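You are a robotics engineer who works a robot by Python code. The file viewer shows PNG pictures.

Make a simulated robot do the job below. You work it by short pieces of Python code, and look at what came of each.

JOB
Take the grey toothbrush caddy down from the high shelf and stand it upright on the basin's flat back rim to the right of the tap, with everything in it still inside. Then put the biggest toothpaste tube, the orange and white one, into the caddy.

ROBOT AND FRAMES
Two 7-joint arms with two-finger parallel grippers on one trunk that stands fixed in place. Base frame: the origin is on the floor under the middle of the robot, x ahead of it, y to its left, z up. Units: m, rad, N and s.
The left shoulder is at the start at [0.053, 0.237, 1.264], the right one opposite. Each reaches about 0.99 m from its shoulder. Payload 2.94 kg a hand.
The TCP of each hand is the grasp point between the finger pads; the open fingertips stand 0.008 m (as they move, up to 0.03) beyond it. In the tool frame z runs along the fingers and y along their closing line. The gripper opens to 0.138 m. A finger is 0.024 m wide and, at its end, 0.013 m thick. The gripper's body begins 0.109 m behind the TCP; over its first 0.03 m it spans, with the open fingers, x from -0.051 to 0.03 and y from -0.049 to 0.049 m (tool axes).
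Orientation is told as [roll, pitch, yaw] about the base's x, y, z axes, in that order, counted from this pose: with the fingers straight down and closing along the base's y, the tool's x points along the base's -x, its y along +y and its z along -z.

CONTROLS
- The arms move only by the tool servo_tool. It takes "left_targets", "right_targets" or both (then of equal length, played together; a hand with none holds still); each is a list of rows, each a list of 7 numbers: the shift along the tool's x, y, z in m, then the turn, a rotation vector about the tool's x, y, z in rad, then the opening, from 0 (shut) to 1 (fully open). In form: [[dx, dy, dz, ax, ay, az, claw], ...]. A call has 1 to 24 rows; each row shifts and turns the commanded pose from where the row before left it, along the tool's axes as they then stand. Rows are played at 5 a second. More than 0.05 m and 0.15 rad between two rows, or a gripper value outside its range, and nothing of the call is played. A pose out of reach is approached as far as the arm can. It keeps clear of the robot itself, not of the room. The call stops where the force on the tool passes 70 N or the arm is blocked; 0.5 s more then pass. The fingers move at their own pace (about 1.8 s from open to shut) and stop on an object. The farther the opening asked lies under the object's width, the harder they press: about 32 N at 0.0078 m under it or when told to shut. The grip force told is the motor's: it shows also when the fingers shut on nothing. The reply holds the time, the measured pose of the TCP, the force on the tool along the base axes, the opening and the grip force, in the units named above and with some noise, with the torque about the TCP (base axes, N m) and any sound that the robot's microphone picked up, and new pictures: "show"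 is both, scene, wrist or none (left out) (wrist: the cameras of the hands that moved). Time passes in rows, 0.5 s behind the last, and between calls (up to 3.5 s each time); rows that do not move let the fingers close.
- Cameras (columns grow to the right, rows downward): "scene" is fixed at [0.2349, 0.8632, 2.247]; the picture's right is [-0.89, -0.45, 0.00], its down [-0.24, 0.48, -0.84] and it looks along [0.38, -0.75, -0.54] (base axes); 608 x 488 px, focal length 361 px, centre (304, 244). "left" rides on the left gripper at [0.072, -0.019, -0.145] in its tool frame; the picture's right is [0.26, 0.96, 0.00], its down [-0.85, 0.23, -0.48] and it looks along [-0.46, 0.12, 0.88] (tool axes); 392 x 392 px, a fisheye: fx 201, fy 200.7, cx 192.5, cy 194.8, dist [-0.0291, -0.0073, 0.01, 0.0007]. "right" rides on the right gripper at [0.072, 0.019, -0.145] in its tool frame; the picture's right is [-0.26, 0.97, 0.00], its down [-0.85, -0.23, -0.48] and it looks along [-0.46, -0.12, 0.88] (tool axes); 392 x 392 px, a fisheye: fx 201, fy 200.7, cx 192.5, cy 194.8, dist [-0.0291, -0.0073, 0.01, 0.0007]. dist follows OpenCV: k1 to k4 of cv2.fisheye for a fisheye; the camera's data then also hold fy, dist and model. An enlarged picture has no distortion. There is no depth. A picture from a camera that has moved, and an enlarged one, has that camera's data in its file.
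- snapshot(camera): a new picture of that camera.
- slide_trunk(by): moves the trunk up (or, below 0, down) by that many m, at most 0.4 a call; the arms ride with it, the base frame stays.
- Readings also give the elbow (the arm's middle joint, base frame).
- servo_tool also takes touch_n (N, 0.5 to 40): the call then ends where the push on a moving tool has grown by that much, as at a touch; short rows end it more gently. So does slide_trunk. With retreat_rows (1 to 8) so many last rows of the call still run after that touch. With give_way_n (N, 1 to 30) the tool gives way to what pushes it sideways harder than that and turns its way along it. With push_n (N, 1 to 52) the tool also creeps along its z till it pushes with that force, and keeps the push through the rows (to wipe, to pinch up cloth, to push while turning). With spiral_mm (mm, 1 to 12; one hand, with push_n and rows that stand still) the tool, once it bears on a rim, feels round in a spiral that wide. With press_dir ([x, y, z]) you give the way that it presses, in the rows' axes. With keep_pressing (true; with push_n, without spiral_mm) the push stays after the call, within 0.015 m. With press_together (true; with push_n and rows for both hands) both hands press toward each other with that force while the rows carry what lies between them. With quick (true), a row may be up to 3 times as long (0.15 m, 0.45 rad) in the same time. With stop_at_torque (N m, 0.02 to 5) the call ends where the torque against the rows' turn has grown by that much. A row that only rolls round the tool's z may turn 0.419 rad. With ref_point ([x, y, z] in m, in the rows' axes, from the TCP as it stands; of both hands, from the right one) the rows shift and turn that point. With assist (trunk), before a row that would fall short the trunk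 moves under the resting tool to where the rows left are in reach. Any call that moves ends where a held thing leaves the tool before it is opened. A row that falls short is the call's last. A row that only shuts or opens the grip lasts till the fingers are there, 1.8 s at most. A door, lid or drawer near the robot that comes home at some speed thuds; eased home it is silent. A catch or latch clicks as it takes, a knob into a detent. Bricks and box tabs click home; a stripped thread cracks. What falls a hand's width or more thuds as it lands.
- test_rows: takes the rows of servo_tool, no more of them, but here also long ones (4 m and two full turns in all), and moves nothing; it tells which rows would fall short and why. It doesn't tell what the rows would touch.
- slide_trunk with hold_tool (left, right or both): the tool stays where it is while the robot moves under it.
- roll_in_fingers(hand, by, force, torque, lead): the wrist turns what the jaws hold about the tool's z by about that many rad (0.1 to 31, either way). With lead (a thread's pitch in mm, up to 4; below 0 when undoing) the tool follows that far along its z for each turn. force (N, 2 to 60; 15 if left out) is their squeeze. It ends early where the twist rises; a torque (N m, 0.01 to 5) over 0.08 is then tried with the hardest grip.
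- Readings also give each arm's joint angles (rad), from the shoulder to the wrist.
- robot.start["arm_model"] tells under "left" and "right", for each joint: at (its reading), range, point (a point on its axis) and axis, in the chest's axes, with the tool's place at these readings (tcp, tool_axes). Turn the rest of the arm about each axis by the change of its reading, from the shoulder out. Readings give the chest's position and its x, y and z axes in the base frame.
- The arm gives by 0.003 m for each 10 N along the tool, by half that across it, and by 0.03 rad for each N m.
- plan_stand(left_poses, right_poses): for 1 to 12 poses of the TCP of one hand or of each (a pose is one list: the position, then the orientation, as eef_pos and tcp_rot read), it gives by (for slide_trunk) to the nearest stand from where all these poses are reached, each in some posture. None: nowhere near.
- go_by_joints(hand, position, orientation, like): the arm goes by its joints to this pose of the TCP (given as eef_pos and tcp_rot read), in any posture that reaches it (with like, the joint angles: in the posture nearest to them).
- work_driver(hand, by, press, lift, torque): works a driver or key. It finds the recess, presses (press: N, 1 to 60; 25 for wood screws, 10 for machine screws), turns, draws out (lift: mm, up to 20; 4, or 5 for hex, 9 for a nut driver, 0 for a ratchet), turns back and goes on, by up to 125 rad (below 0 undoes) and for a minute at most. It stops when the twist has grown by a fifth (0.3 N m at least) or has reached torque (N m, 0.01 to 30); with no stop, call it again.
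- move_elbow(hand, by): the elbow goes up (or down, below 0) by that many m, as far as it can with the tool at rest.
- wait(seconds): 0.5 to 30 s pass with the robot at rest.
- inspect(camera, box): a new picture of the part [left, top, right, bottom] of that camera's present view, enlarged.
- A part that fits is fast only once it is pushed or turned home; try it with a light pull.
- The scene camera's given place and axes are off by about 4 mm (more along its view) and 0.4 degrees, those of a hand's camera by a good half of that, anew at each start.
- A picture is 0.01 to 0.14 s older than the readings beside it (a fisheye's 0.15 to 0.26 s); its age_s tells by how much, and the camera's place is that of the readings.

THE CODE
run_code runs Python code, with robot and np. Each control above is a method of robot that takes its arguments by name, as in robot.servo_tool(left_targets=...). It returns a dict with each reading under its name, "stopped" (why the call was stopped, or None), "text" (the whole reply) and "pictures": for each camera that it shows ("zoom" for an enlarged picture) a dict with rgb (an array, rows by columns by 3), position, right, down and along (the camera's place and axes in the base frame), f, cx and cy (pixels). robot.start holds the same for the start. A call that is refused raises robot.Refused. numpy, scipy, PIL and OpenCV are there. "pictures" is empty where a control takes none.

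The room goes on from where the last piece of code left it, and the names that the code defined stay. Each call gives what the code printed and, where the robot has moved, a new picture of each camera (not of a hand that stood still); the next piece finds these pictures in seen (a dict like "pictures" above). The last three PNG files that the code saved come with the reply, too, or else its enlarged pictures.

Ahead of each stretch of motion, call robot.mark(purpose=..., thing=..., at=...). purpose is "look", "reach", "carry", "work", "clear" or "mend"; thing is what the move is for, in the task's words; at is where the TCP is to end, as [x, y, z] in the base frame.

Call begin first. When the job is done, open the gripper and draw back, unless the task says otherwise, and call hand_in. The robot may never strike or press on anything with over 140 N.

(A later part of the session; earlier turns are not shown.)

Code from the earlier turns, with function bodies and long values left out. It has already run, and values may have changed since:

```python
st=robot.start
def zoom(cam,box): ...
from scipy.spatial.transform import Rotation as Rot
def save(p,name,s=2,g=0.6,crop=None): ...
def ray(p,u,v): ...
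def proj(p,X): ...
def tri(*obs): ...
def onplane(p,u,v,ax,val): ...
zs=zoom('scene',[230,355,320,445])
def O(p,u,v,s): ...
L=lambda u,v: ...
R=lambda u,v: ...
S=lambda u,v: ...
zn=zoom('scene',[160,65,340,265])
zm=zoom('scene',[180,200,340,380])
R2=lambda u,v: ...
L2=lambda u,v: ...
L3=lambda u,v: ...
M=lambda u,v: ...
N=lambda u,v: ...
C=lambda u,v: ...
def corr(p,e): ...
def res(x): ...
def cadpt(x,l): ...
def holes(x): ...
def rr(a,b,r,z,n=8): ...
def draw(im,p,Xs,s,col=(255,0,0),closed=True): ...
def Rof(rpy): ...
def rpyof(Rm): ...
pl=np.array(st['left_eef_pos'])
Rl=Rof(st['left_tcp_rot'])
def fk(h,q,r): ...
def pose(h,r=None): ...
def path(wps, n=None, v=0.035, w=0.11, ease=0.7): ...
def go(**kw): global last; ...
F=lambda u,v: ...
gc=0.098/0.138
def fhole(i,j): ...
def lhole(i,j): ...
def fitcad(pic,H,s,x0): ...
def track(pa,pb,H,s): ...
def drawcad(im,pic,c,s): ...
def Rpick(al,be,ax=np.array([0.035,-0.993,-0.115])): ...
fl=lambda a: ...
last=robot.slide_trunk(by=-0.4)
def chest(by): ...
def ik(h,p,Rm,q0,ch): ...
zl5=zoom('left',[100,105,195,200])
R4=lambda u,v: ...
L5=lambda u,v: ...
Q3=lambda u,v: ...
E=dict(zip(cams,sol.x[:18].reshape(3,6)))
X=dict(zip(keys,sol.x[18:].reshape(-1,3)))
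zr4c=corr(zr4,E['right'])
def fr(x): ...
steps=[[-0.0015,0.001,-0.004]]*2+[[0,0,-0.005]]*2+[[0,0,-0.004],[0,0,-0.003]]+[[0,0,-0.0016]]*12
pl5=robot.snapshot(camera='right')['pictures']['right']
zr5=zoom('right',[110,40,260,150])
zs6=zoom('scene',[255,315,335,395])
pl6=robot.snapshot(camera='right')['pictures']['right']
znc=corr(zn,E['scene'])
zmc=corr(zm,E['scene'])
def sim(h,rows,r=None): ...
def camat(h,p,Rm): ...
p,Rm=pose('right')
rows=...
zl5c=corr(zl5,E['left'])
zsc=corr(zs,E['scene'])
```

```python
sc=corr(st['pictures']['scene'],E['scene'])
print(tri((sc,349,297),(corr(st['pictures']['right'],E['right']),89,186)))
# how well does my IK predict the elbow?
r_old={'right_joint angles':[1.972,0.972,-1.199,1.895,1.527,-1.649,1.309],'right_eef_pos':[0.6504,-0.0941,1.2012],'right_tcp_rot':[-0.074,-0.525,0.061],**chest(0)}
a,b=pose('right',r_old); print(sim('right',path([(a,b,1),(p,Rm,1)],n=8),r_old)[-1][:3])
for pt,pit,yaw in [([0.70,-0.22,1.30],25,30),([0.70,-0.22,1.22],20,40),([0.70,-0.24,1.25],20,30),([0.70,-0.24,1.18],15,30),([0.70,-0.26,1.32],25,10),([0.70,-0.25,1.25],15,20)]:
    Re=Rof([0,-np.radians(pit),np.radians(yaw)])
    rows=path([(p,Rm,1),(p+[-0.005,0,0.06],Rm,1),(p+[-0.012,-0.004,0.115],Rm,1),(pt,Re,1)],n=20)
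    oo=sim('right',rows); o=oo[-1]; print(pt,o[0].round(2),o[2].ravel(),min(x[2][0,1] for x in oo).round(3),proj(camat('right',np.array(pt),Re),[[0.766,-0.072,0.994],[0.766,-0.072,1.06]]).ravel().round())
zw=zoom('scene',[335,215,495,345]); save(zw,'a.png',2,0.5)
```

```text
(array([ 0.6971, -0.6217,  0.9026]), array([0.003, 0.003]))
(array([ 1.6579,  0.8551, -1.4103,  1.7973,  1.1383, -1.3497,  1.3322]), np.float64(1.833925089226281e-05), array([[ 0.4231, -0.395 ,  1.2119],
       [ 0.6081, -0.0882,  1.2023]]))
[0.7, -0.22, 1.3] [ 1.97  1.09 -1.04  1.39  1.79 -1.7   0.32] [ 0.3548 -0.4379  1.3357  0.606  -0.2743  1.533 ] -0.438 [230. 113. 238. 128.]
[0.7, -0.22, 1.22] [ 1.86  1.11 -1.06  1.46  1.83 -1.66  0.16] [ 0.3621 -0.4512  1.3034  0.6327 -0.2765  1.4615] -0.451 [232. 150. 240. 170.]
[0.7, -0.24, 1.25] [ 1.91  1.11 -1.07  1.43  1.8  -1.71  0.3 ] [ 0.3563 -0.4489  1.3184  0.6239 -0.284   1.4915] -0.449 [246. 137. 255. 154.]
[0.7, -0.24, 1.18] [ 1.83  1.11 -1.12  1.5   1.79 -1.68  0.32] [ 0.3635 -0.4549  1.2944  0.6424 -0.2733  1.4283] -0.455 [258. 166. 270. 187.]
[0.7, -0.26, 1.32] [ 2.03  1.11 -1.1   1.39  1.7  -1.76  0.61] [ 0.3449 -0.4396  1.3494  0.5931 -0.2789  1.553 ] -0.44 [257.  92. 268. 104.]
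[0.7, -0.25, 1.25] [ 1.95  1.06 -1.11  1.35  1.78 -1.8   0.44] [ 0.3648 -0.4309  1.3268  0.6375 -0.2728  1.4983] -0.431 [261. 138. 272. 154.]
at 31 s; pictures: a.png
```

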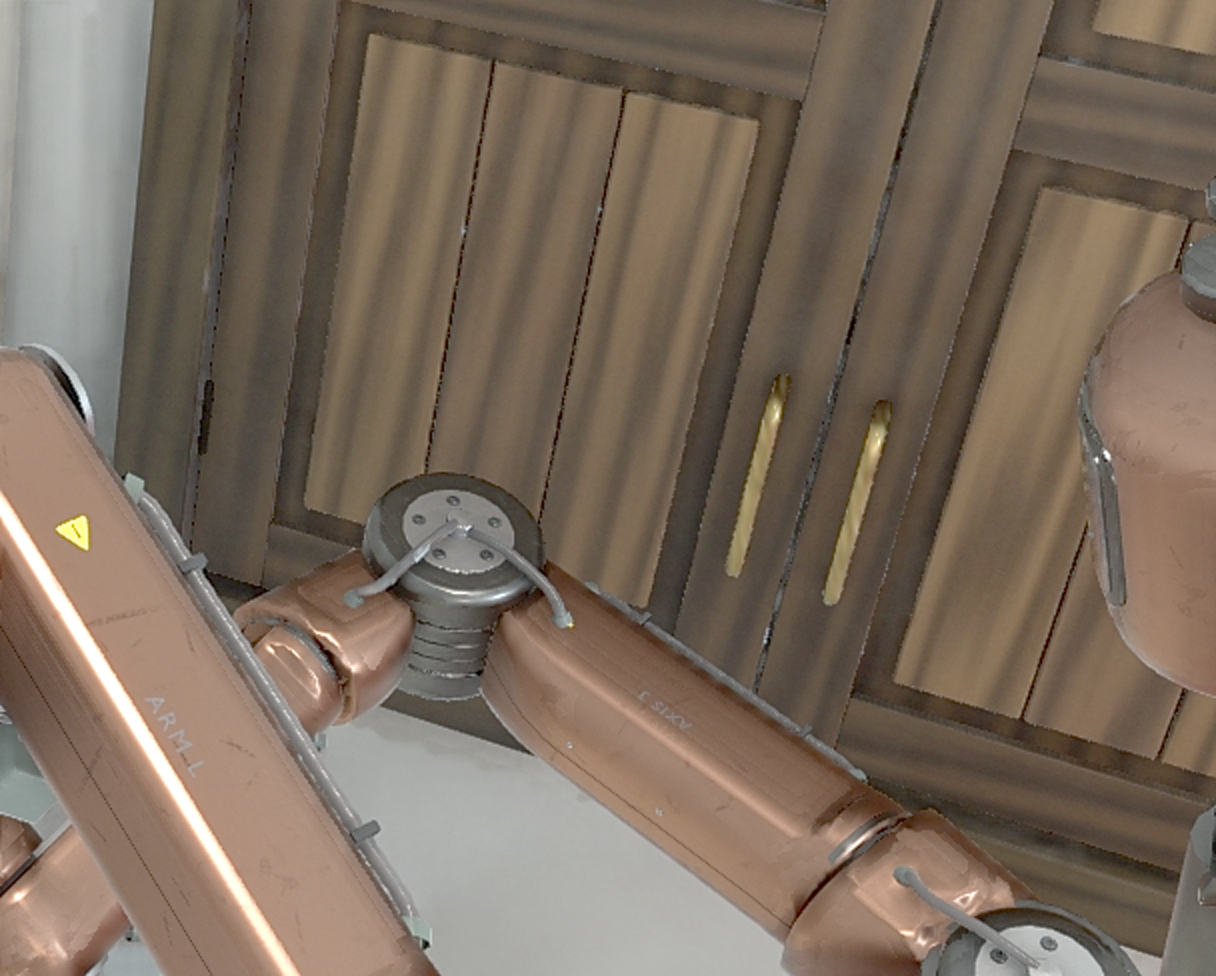

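```python
print('switch box',[onplane(sc,u,v,0,0.785) for u,v in [(188,345),(194,371),(149,419),(139,393)]])
# body width from the start picture of the left gripper
for n,uv in dict(front_bot_r=(815,632),front_bot_l=(718,600),top_r=(825,520),top_l=(712,505)).items():
    print(n,[Rl.T@(onplane(zmc,*M(*uv)[1:],0,pl[0]-xx)-pl) for xx in ((0.03,) if n.endswith('r') else (-0.045,))])
cr=np.array([0.734,0.097,0.864]); sh=np.array([0.7275,0.2456,0.882]); axv=(cr-sh)/np.linalg.norm(cr-sh)
Rp=Rpick(np.radians(48),np.radians(10),axv); print(Rp)
ptube=sh+0.022*axv-0.029*Rp[:,2]; print(ptube)
pre=ptube-0.05*Rp[:,2]+[-0.012,-0.015,0.025]; print(pre)
p,Rm=pose('right'); Re=Rof([0,-np.radians(18),np.radians(40)]); prest=[0.685,-0.26,1.17]
rowsR=path([(p,Rm,0.985),(p+[-0.005,0,0.06],Rm,0.985),(p+[-0.012,-0.004,0.115],Rm,0.985),(prest,Re,0.985)],n=20)
oo=sim('right',rowsR); print(oo[-1][:3],min(x[2][0,1] for x in oo),proj(camat('right',np.array(prest),Re),[[0.766,-0.072,0.994],[0.766,-0.072,1.06]]))
a,b=pose('left'); go_=0.048/0.138
rowsL=path([(a,b,1),(pre,Rp,go_)],n=20)
for o in sim('left',rowsL)[1::2]: print(o[0].round(2),round(o[1],3),o[2].ravel().round(3),o[3].round(3))
print(robot.test_rows(left_targets=rowsL,right_targets=rowsR)['text'])
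```

```text
switch box [array([0.785 , 0.4274, 1.5209]), array([0.785 , 0.4287, 1.4197]), array([0.785 , 0.586 , 1.4243]), array([0.785 , 0.5855, 1.524 ])]
front_bot_r [array([ 0.0301,  0.0632, -0.1384])]
front_bot_l [array([-0.0449,  0.0206, -0.09  ])]
top_r [array([ 0.0302,  0.0533, -0.1949])]
top_l [array([-0.0448,  0.0223, -0.1508])]
[[-0.0961 -0.9848  0.1449]
 [-0.7571 -0.0222 -0.6529]
 [ 0.6462 -0.1724 -0.7435]]
[0.7243 0.2427 0.9009]
[0.705  0.2604 0.9631]
(array([ 1.7669,  1.2117, -1.0773,  1.5848,  1.8345, -1.611 ,  0.1386]), np.float64(2.8612389513401927e-05), array([[ 0.3404, -0.4873,  1.2837],
       [ 0.6242, -0.3111,  1.4145]])) -0.48726340657601375 [[249.9022 180.3003]
 [259.5    204.0078]]
[ 2.78  0.92 -2.18  1.05  2.59 -1.95  0.61] 0.0 [0.235 0.339 1.507 0.544 0.259 1.666] [0.545 0.25  1.409]
[ 2.75  0.96 -2.22  1.13  2.65 -1.86  0.72] 0.0 [0.243 0.354 1.498 0.566 0.276 1.624] [0.56  0.251 1.368]
[ 2.7   1.   -2.27  1.21  2.71 -1.73  0.86] 0.0 [0.254 0.372 1.484 0.593 0.3   1.565] [0.58  0.252 1.313]
[ 2.63  1.03 -2.32  1.27  2.77 -1.59  0.98] 0.0 [0.268 0.387 1.468 0.616 0.326 1.502] [0.6   0.253 1.256]
[ 2.56  1.05 -2.35  1.31  2.83 -1.45  1.08] 0.0 [0.283 0.4   1.45  0.635 0.351 1.437] [0.621 0.255 1.199]
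[ 2.44  1.1  -2.32  1.35  2.84 -1.32  1.2 ] 0.0 [0.301 0.421 1.421 0.649 0.374 1.37 ] [0.641 0.256 1.142]
[ 2.29  1.14 -2.25  1.38  2.84 -1.19  1.31] 0.0 [0.317 0.441 1.387 0.659 0.395 1.302] [0.662 0.257 1.084]
[ 2.14  1.16 -2.16  1.38  2.84 -1.07  1.41] 0.0 [0.332 0.459 1.349 0.665 0.412 1.235] [0.681 0.259 1.029]
[ 2.01  1.17 -2.09  1.37  2.84 -0.98  1.48] 0.0 [0.342 0.47  1.319 0.667 0.423 1.185] [0.696 0.26  0.988]
[ 1.93  1.17 -2.04  1.36  2.84 -0.92  1.52] 0.0 [0.347 0.475 1.299 0.668 0.428 1.154] [0.705 0.26  0.963]
every row is in reach
at 31 s; pictures: scene
```

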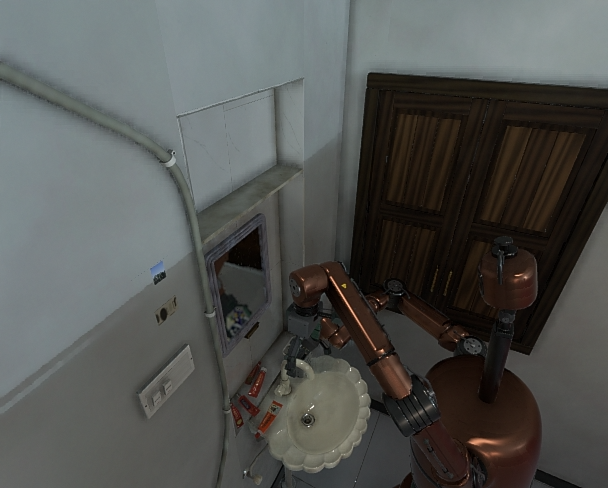

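```python
prest=[0.688,-0.252,1.18]
rowsR=path([(p,Rm,0.985),(p+[-0.005,0,0.06],Rm,0.985),(p+[-0.012,-0.004,0.115],Rm,0.985),(prest,Re,0.985)],n=20)
robot.mark(purpose='reach',thing='orange and white toothpaste tube',at=fl(ptube))
r=go(left_targets=rowsL,right_targets=rowsR)
zt1=zoom('left',[110,50,290,230]); save(zt1,'a.png',2.5,0.8)
zt2=zoom('right',[205,105,295,195]); save(zt2,'b.png',2.5,0.6)
zt3=zoom('scene',[255,315,335,395]); save(zt3,'c.png',2,0.6)
```

```text
t: 36.3
left_eef_pos: [0.7051, 0.2624, 0.9629]
left_tcp_rot: [-0.227, 0.7, 1.444]
left_force: [0.3, 0.0, 0.3]
left_torque: [0.0, 0.01, -0.03]
left_grip_width: 0.047
left_finger_force: 0.1
left_joint angles: [1.714, 1.253, -1.665, 1.428, 2.539, -0.974, 1.724]
left_elbow: [0.3319, 0.5062, 1.2555]
right_eef_pos: [0.6904, -0.2514, 1.18]
right_tcp_rot: [0.001, -0.308, 0.7]
right_force: [-0.4, -0.1, -0.9]
right_torque: [0.0, 0.01, 0.05]
right_grip_width: 0.1354
right_finger_force: 0.0
right_joint angles: [1.796, 1.178, -1.08, 1.545, 1.836, -1.635, 0.141]
right_elbow: [0.3461, -0.4778, 1.2902]
left joints allow a turn about the tool's z of: [5.061, -1.396]
right joints allow a turn about the tool's z of: [2.967, -3.142]
trunk travel left (down, up): [-0.318, 0.416]
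chest position: [0.0382, 0.0007, 1.1465]
chest axes: [[0.9941, 0.0, -0.1087], [0.0, 1.0, 0.0], [0.1087, 0.0, 0.9941]]
at 36 s; pictures: scene, right, left, a.png, b.png, c.png
```

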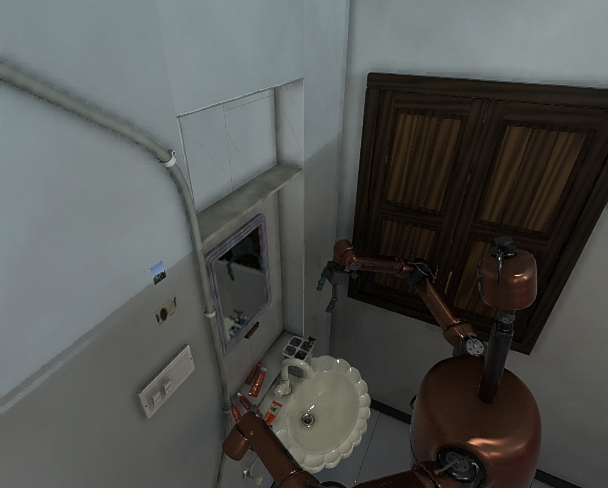

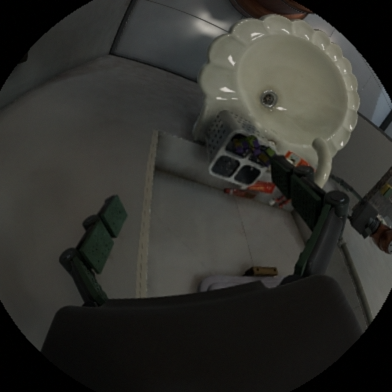

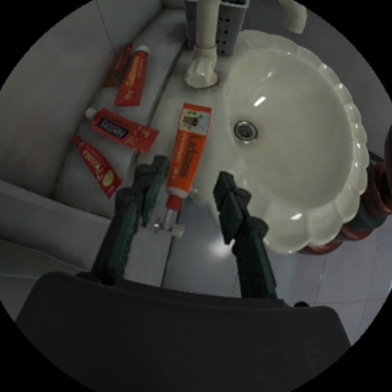

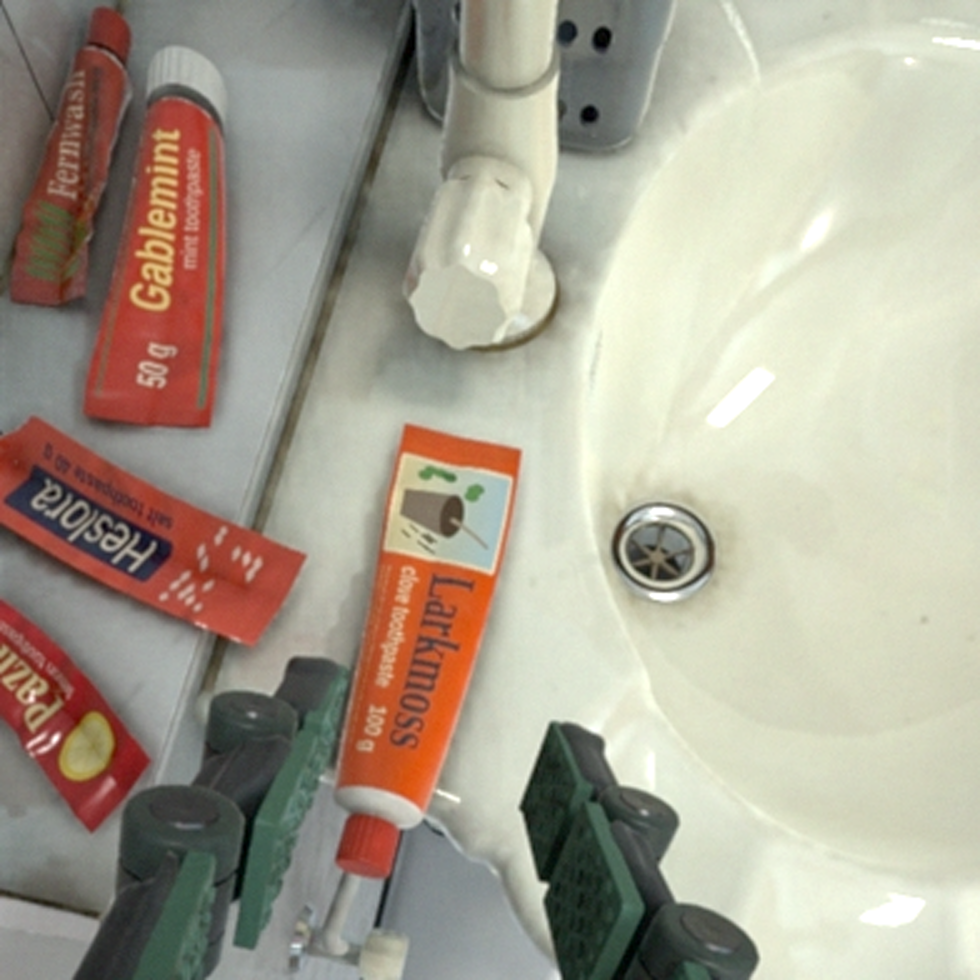

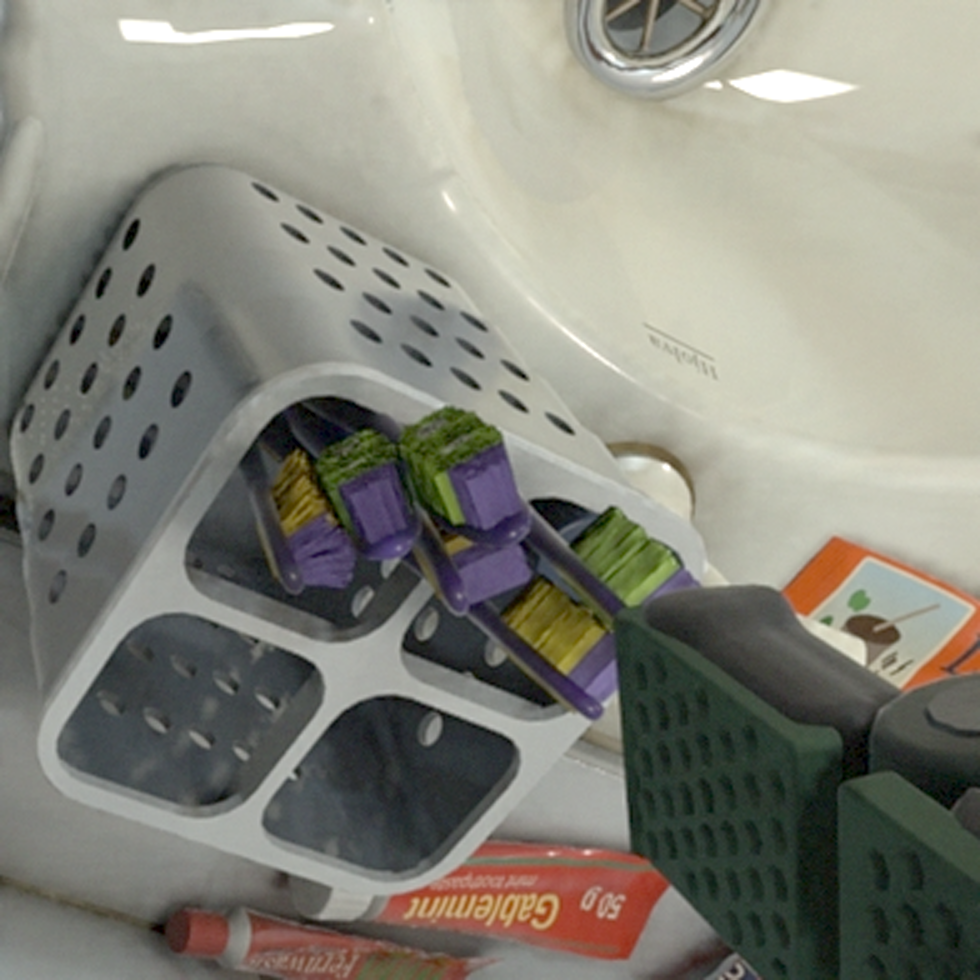

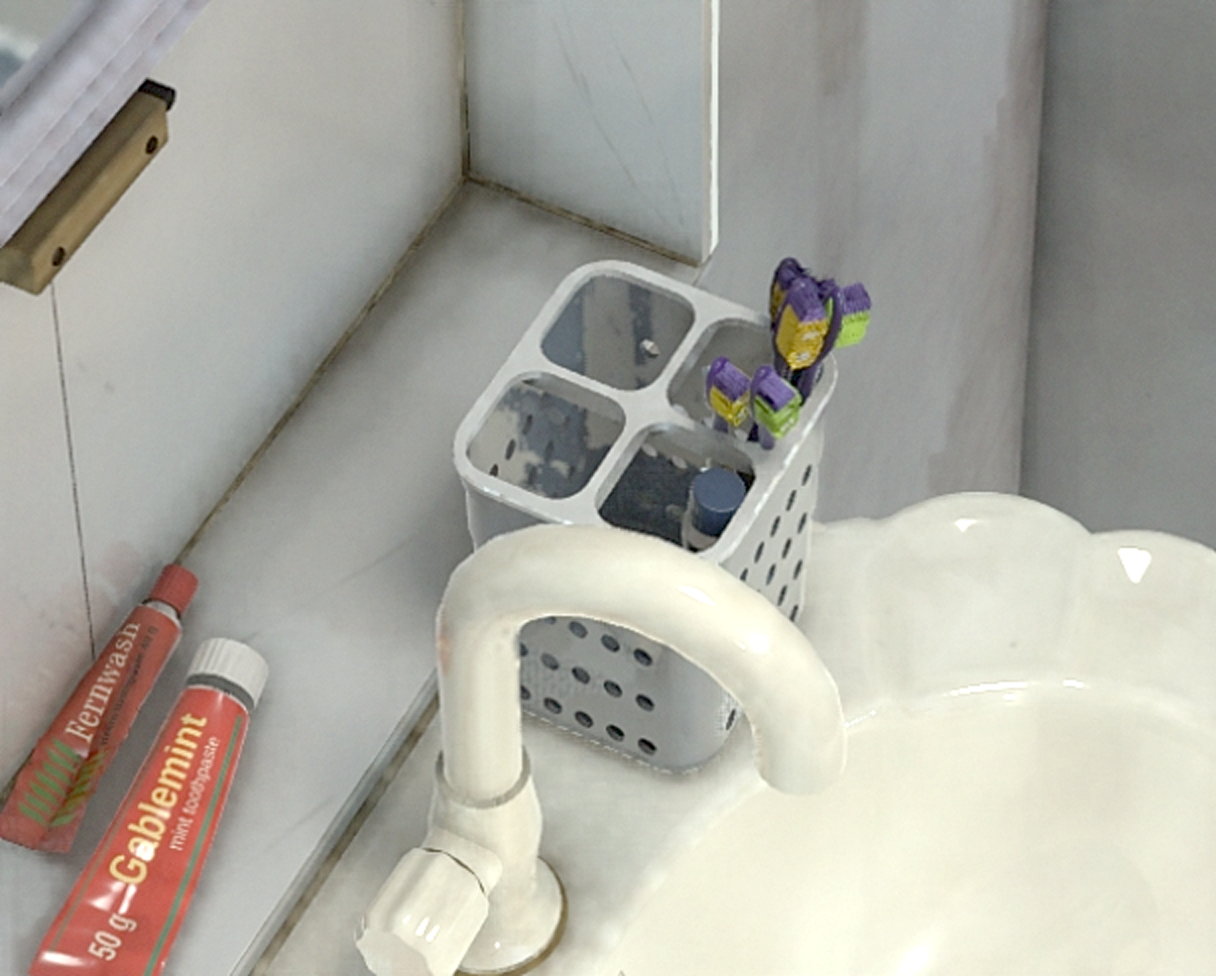

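```python
T1=lambda u,v:O(zt1,u,v,2.5); T2=lambda u,v:O(zt2,u,v,2.5); T3=lambda u,v:O(zt3,u,v,2)
a,b=pose('left')
for n,uv,z in [('crimpF',(521,450),0.863),('crimpB',(406,424),0.863),('shF',(425,815),0.882),('shB',(335,793),0.882),('cap',(363,864),0.885),('hes',(306,553),0.893),('hes2',(254,646),0.893)]:
    print(n,onplane(*T1(*uv),2,z))
print('cap tri',tri(T1(363,864),R4(680,471)), tri(T1(363,864),(zr4c,*R4(680,471)[1:])))
print('crimp tri',tri(T1(521,450),O(pl6,834,193,2.5),T2(835,537)))
print('label',tri(T1(496,574),R4(410,488),O(pl6,912,205,2.5)))
for uv in [(349,670),(332,750),(553,723),(519,803)]:
    o,d=ray(*T1(*uv)); o=b.T@(o-a); d=b.T@d; print('tip',o+d*(0.029-o[2])/d[2])
zt3c=corr(zt3,E['scene'])
for n,uv in dict(front=(460,716),left=(485,820),back=(335,858),right=(305,750),cFL=(517,752),cBL=(410,877),cBR=(264,820),cFR=(378,696)).items(): print(n,onplane(*T2(*uv),2,0.993))
for n,uv in dict(front=(607,456),left=(515,486),back=(487,412),right=(578,385)).items(): print(n,onplane(zt3c,*T3(*uv)[1:],2,0.993))
print('ybrush',tri(T2(597,712),(zt3c,*T3(718,361)[1:])))
zt4=zoom('scene',[205,385,305,475]); save(zt4,'a.png',2,0.6)
zt5=zoom('right',[320,170,392,250]); save(zt5,'b.png',2.5,0.6)
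zt6=zoom('left',[135,130,245,240]); save(zt6,'c.png',2.5,1.0)
```

```text
crimpF [0.7099 0.095  0.863 ]
crimpB [0.7551 0.0935 0.863 ]
shF [0.7121 0.2461 0.882 ]
shB [0.7413 0.2454 0.882 ]
cap [0.7268 0.2659 0.885 ]
hes [0.7684 0.1723 0.893 ]
hes2 [0.7759 0.2074 0.893 ]
cap tri (array([0.726 , 0.2665, 0.8875]), array([0.0006, 0.0006])) (array([0.728 , 0.2653, 0.8841]), array([0.0011, 0.0011]))
crimp tri (array([0.71  , 0.0968, 0.8654]), array([0.0002, 0.0006, 0.0005]))
label (array([0.7093, 0.1531, 0.8717]), array([0.0013, 0.0015, 0.0008]))
tip [ 0.0139 -0.024   0.029 ]
tip [-0.0066 -0.0237  0.029 ]
tip [0.0139 0.025  0.029 ]
tip [-0.0084  0.0239  0.029 ]
front [ 0.743  -0.0671  0.993 ]
left [ 0.7655 -0.0415  0.993 ]
back [ 0.7889 -0.0682  0.993 ]
right [ 0.7644 -0.0944  0.993 ]
cFL [ 0.7462 -0.0479  0.993 ]
cBL [ 0.7872 -0.047   0.993 ]
cBR [ 0.7853 -0.0913  0.993 ]
cFR [ 0.7456 -0.088   0.993 ]
front [ 0.7447 -0.0724  0.993 ]
left [ 0.7676 -0.0458  0.993 ]
back [ 0.7927 -0.0706  0.993 ]
right [ 0.7693 -0.0964  0.993 ]
ybrush (array([ 0.7065, -0.086 ,  1.0471]), array([0.0009, 0.0009]))
at 36 s; pictures: a.png, b.png, c.png
```

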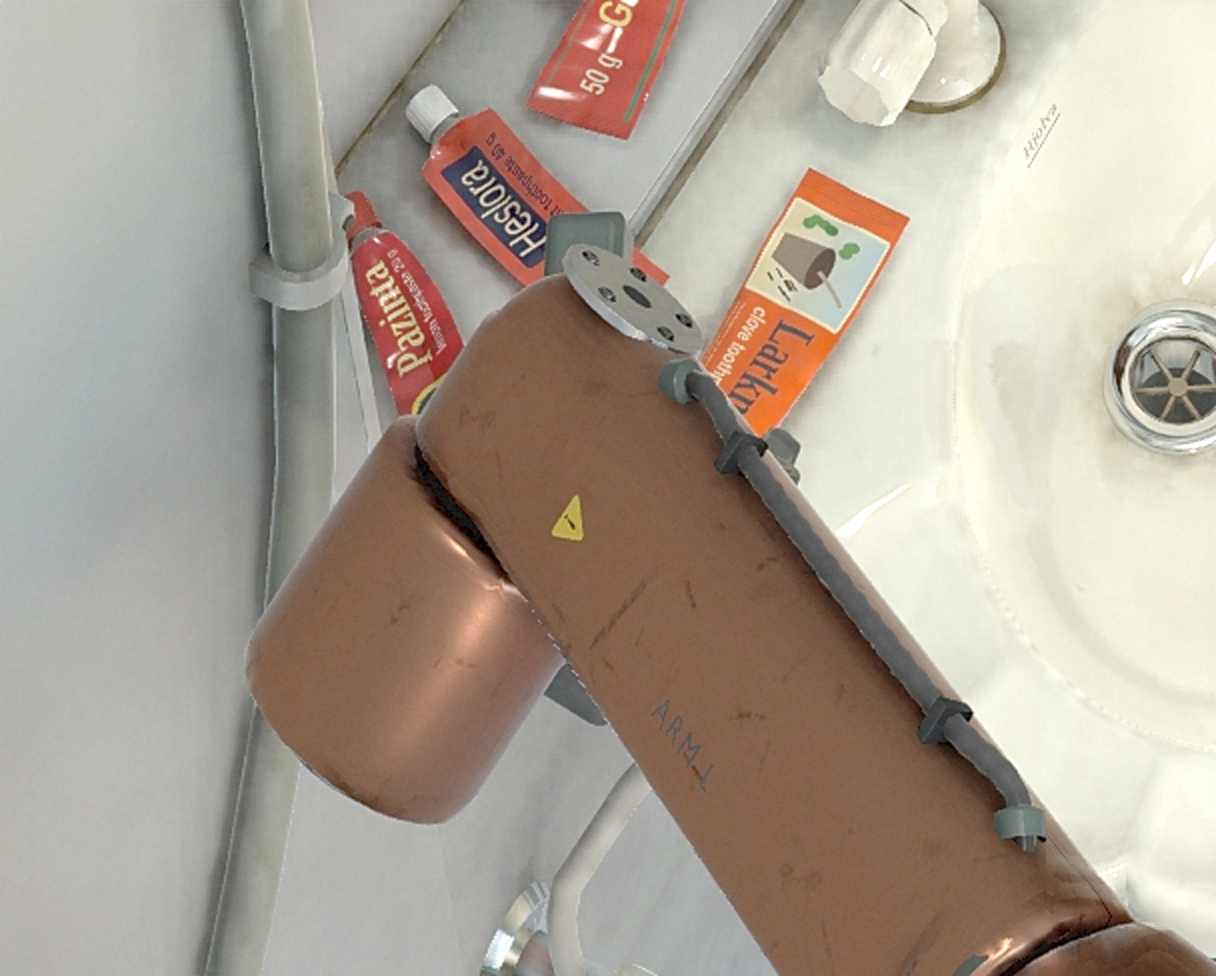

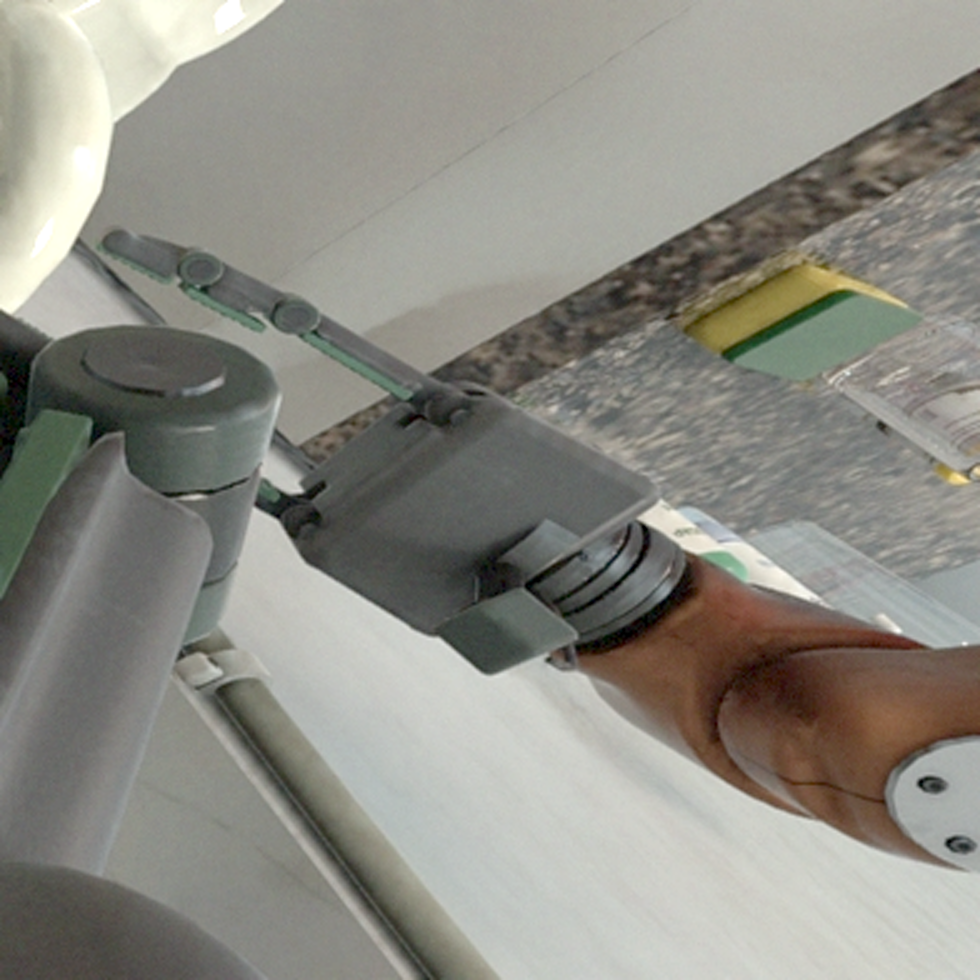

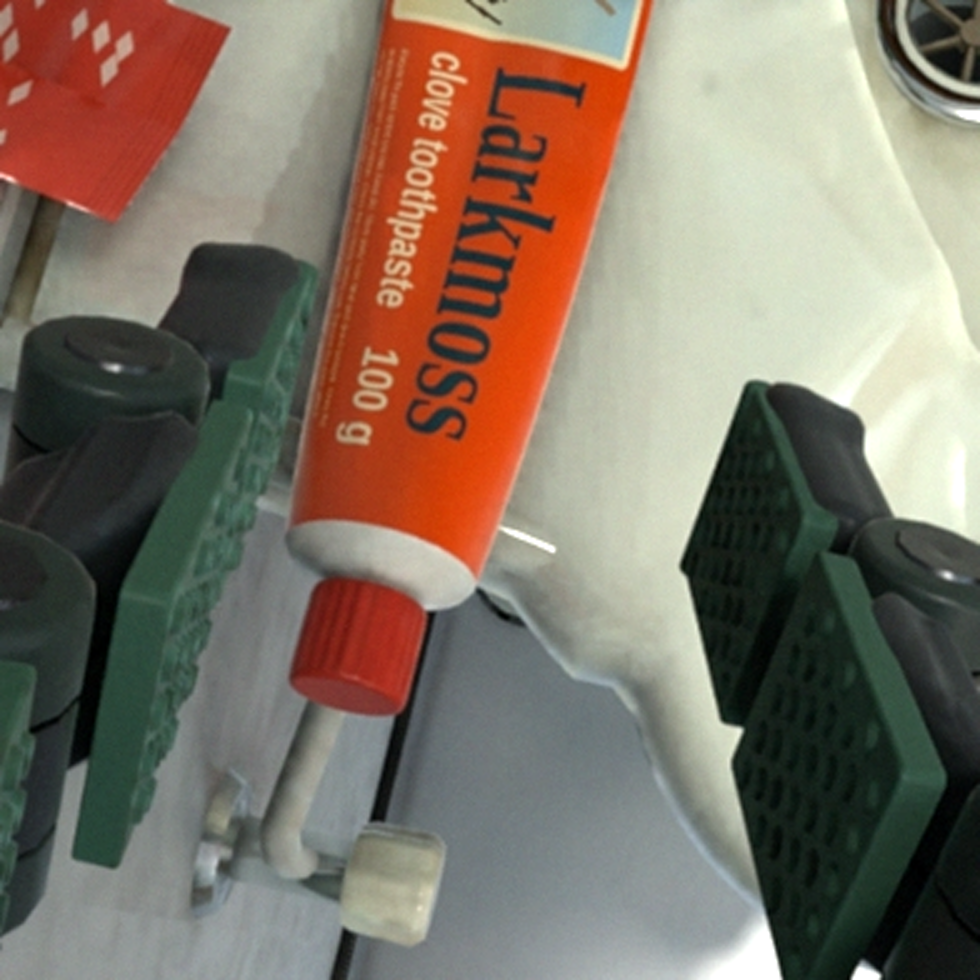

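```python
cr=np.array([0.7325,0.096,0.865]); sh=np.array([0.7268,0.246,0.883]); axv=(cr-sh)/np.linalg.norm(cr-sh)
Rp=Rpick(np.radians(48),np.radians(9),axv)
ptube=sh+0.023*axv-0.027*Rp[:,2]; print(ptube)
robot.mark(purpose='reach',thing='orange and white toothpaste tube',at=fl(ptube))
a,b=pose('left')
rows=path([(a,b,go_),(ptube-0.022*Rp[:,2]+[0,-0.004,0.006],Rp,go_),(ptube,Rp,go_)],n=12,ease=0.8)
r=go(left_targets=rows,touch_n=4)
zt6=zoom('left',[125,100,265,240]); save(zt6,'c.png',2.5,0.9)
```

```text
[0.7242 0.2409 0.9004]
t: 39.9
left_eef_pos: [0.7223, 0.239, 0.9014]
left_tcp_rot: [-0.204, 0.71, 1.457]
left_force: [0.8, -0.3, -0.5]
left_torque: [-0.04, 0.0, 0.0]
left_grip_width: 0.047
left_finger_force: 0.0
left_joint angles: [1.571, 1.143, -1.576, 1.339, 2.485, -0.942, 1.709]
left_elbow: [0.362, 0.4889, 1.2128]
right_eef_pos: [0.6902, -0.2517, 1.1805]
right_tcp_rot: [0.0, -0.307, 0.698]
right_force: [0.5, -0.1, 0.8]
right_torque: [0.0, -0.03, -0.03]
right_grip_width: 0.1354
right_finger_force: 0.0
right_joint angles: [1.794, 1.18, -1.082, 1.546, 1.836, -1.634, 0.141]
right_elbow: [0.3493, -0.4761, 1.2903]
left joints allow a turn about the tool's z of: [4.887, -1.396]
trunk travel left (down, up): [-0.318, 0.416]
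chest position: [0.0387, -0.0, 1.1475]
chest axes: [[0.9942, 0.0, -0.1078], [0.0, 1.0, 0.0], [0.1078, 0.0, 0.9942]]
at 40 s; pictures: scene, left, c.png
```

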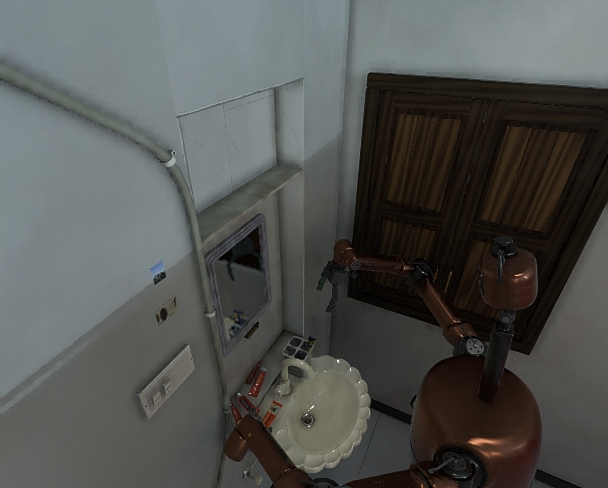

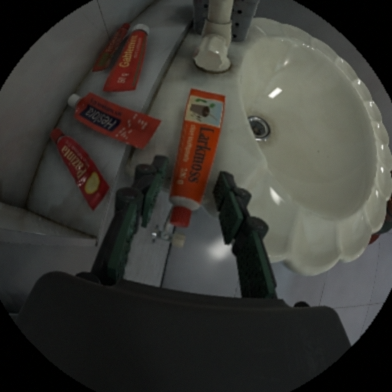

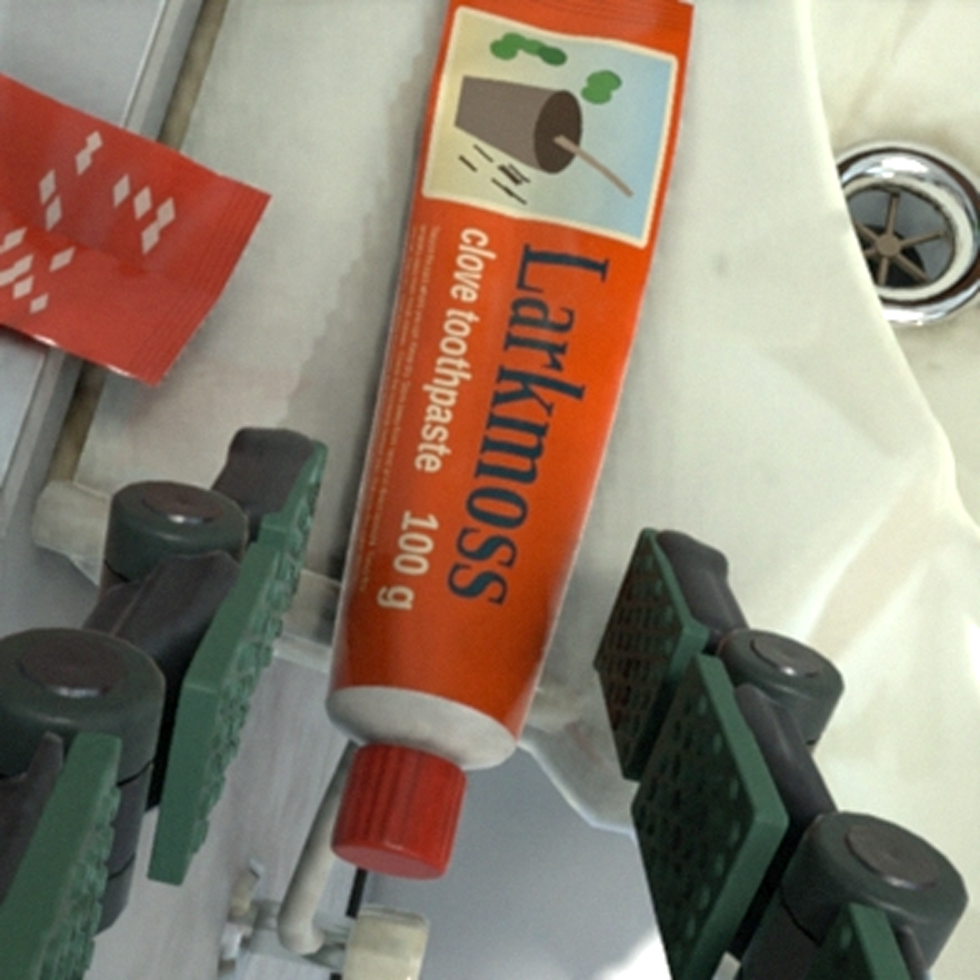

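```python
T6=lambda u,v:O(zt6,u,v,2.5)
Xt,e=tri(O(zt5,100,246,2.5),T1(553,723)); print('tip in tool',b.T@(Xt-a),e)
a2,b2=pose('left')
print('label',tri(T6(645,247),T1(496,574),R4(410,488)))
Xc,e=tri(T6(389,857),T1(363,864),R4(680,471)); print('cap',Xc,e,b2.T@(Xc-a2))
for z in (0.879,0.883):
    s1,s2=onplane(*T6(329,706),2,z),onplane(*T6(517,746),2,z); print(s1,s2,np.linalg.norm(s1-s2),b2.T@((s1+s2)/2-a2))
for s in (0,0.01,0.02,0.03): print(s,b2.T@(sh+s*axv-a2))
for y in (-0.032,0.032): print(a2+b2@[-0.012,y,0.028])
```

```text
tip in tool [0.0147 0.0248 0.0265] [0.0004 0.0004]
label (array([0.7097, 0.1539, 0.8719]), array([0.0011, 0.0017, 0.001 ]))
cap [0.7269 0.2669 0.8866] [0.0014 0.0009 0.0011] [-0.0311 -0.0028 -0.0068]
[0.7427 0.2468 0.879 ] [0.7139 0.2464 0.879 ] 0.028848283618769774 [-0.0208 -0.0027  0.0124]
[0.7422 0.2475 0.883 ] [0.714  0.2472 0.883 ] 0.02820792216219322 [-0.0188 -0.003   0.0089]
0 [-0.0177 -0.0018  0.0096]
0.01 [-0.011  -0.0017  0.0171]
0.02 [-0.0043 -0.0017  0.0246]
0.03 [ 0.0023 -0.0017  0.032 ]
[0.7586 0.2303 0.8777]
[0.6953 0.229  0.8679]
at 40 s; pictures: none, as the robot has not moved
```

```python
gt=0.023/0.138
d=b2.T@np.array([0.0015,0.0005,-0.0025])
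r=go(left_targets=[fl(np.r_[d,0,0,0,0.04/0.138]),[0,0,0,0,0,0,gt],[0,0,0,0,0,0,gt]])
zt7=zoom('left',[115,80,275,240]); save(zt7,'c.png',2.5,0.9)
r_tg=r
```

```text
t: 40.9
left_eef_pos: [0.7239, 0.2418, 0.8987]
left_tcp_rot: [-0.204, 0.71, 1.458]
left_force: [0.3, 0.3, 1.4]
left_mean force: [-0.22, 0.71, 1.99]
left_torque: [-0.04, -0.02, -0.01]
left_grip_width: 0.0336
left_finger_force: 30.5
left_joint angles: [1.564, 1.136, -1.573, 1.328, 2.485, -0.944, 1.703]
left_elbow: [0.3615, 0.4903, 1.2087]
right_eef_pos: [0.6888, -0.2532, 1.1796]
right_tcp_rot: [-0.002, -0.307, 0.698]
right_force: [0.1, -0.6, 0.0]
right_mean force: [-0.53, 0.3, -0.13]
right_torque: [0.01, 0.02, -0.02]
right_grip_width: 0.1354
right_finger_force: 0.2
right_joint angles: [1.794, 1.18, -1.082, 1.546, 1.836, -1.634, 0.141]
right_elbow: [0.3493, -0.4761, 1.2903]
left joints allow a turn about the tool's z of: [4.887, -1.396]
trunk travel left (down, up): [-0.318, 0.416]
chest position: [0.0385, -0.0001, 1.1475]
chest axes: [[0.9942, 0.0, -0.1076], [0.0, 1.0, 0.0], [0.1076, 0.0, 0.9942]]
at 41 s; pictures: scene, left, c.png
```

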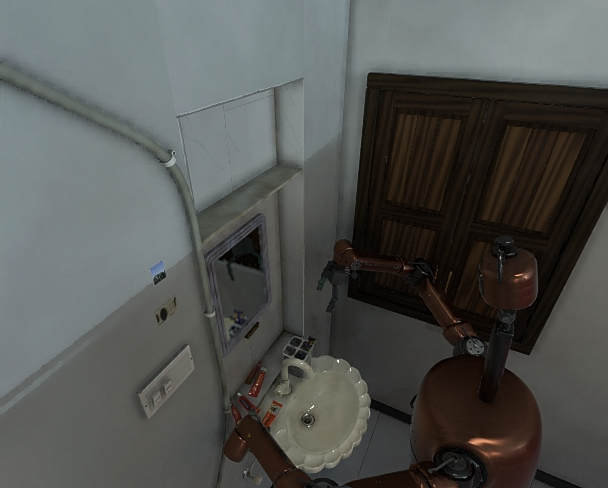

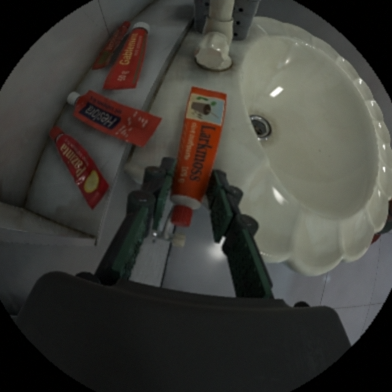

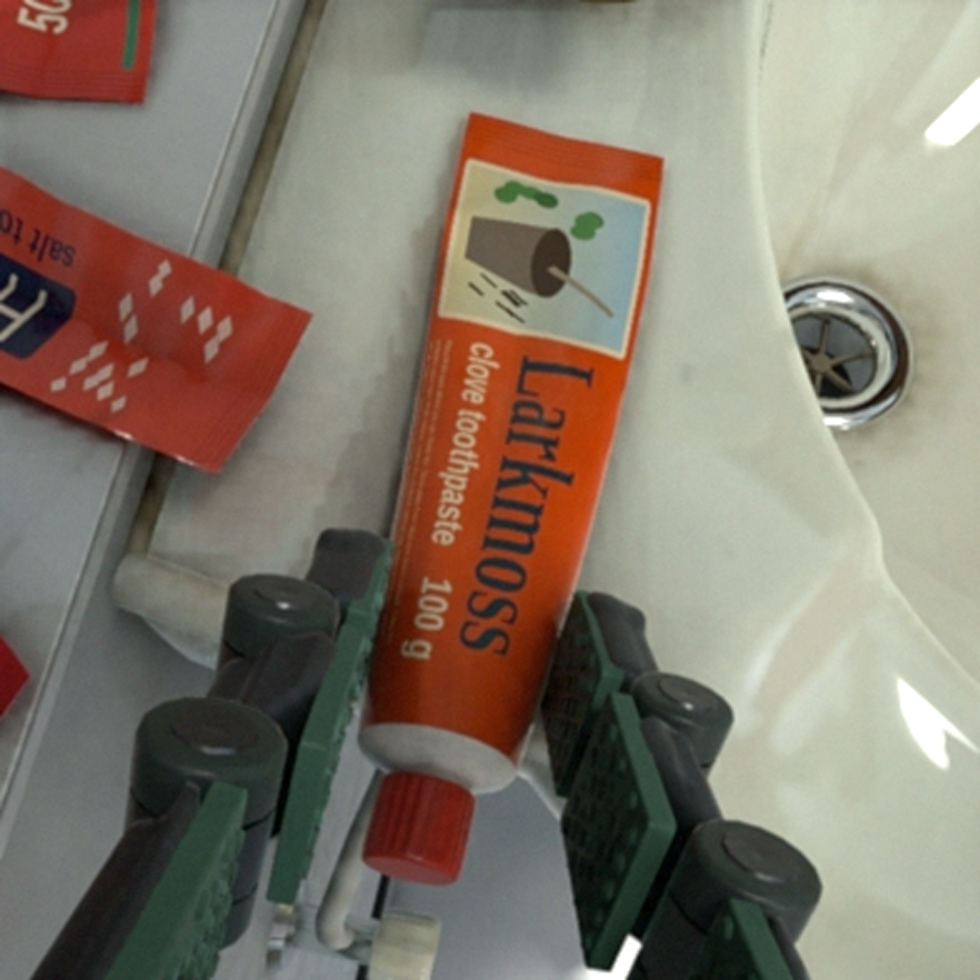

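```python
robot.mark(purpose='carry',thing='orange and white toothpaste tube',at=[0.75,-0.066,1.025])
a,b=pose('left')
rows=path([(a,b,gt),(a+[-0.002,0.008,0.02],b,gt),(a+[-0.008,0.016,0.06],b,gt)],n=7,ease=0.85)
r=go(left_targets=rows)
zt8=zoom('left',[115,80,275,240]); save(zt8,'c.png',2.5,0.9)
zt9=zoom('scene',[225,365,315,445]); save(zt9,'b.png',2,0.6)
```

```text
t: 42.9
left_eef_pos: [0.7165, 0.2551, 0.9564]
left_tcp_rot: [-0.202, 0.708, 1.46]
left_force: [-0.4, -0.1, -0.9]
left_torque: [0.03, 0.03, 0.0]
left_grip_width: 0.0336
left_finger_force: 30.8
left_joint angles: [1.655, 1.213, -1.583, 1.367, 2.505, -1.018, 1.745]
left_elbow: [0.3465, 0.5002, 1.237]
right_eef_pos: [0.689, -0.253, 1.1796]
right_tcp_rot: [0.003, -0.307, 0.7]
right_force: [-0.5, 0.6, 0.9]
right_torque: [0.0, 0.0, 0.04]
right_grip_width: 0.1354
right_finger_force: 0.0
right_joint angles: [1.796, 1.18, -1.08, 1.546, 1.836, -1.635, 0.141]
right_elbow: [0.3493, -0.4761, 1.2903]
left joints allow a turn about the tool's z of: [5.061, -1.396]
trunk travel left (down, up): [-0.318, 0.416]
chest position: [0.0389, 0.0006, 1.1463]
chest axes: [[0.9941, 0.0, -0.1085], [0.0, 1.0, -0.0001], [0.1085, 0.0001, 0.9941]]
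at 43 s; pictures: scene, left, c.png, b.png
```

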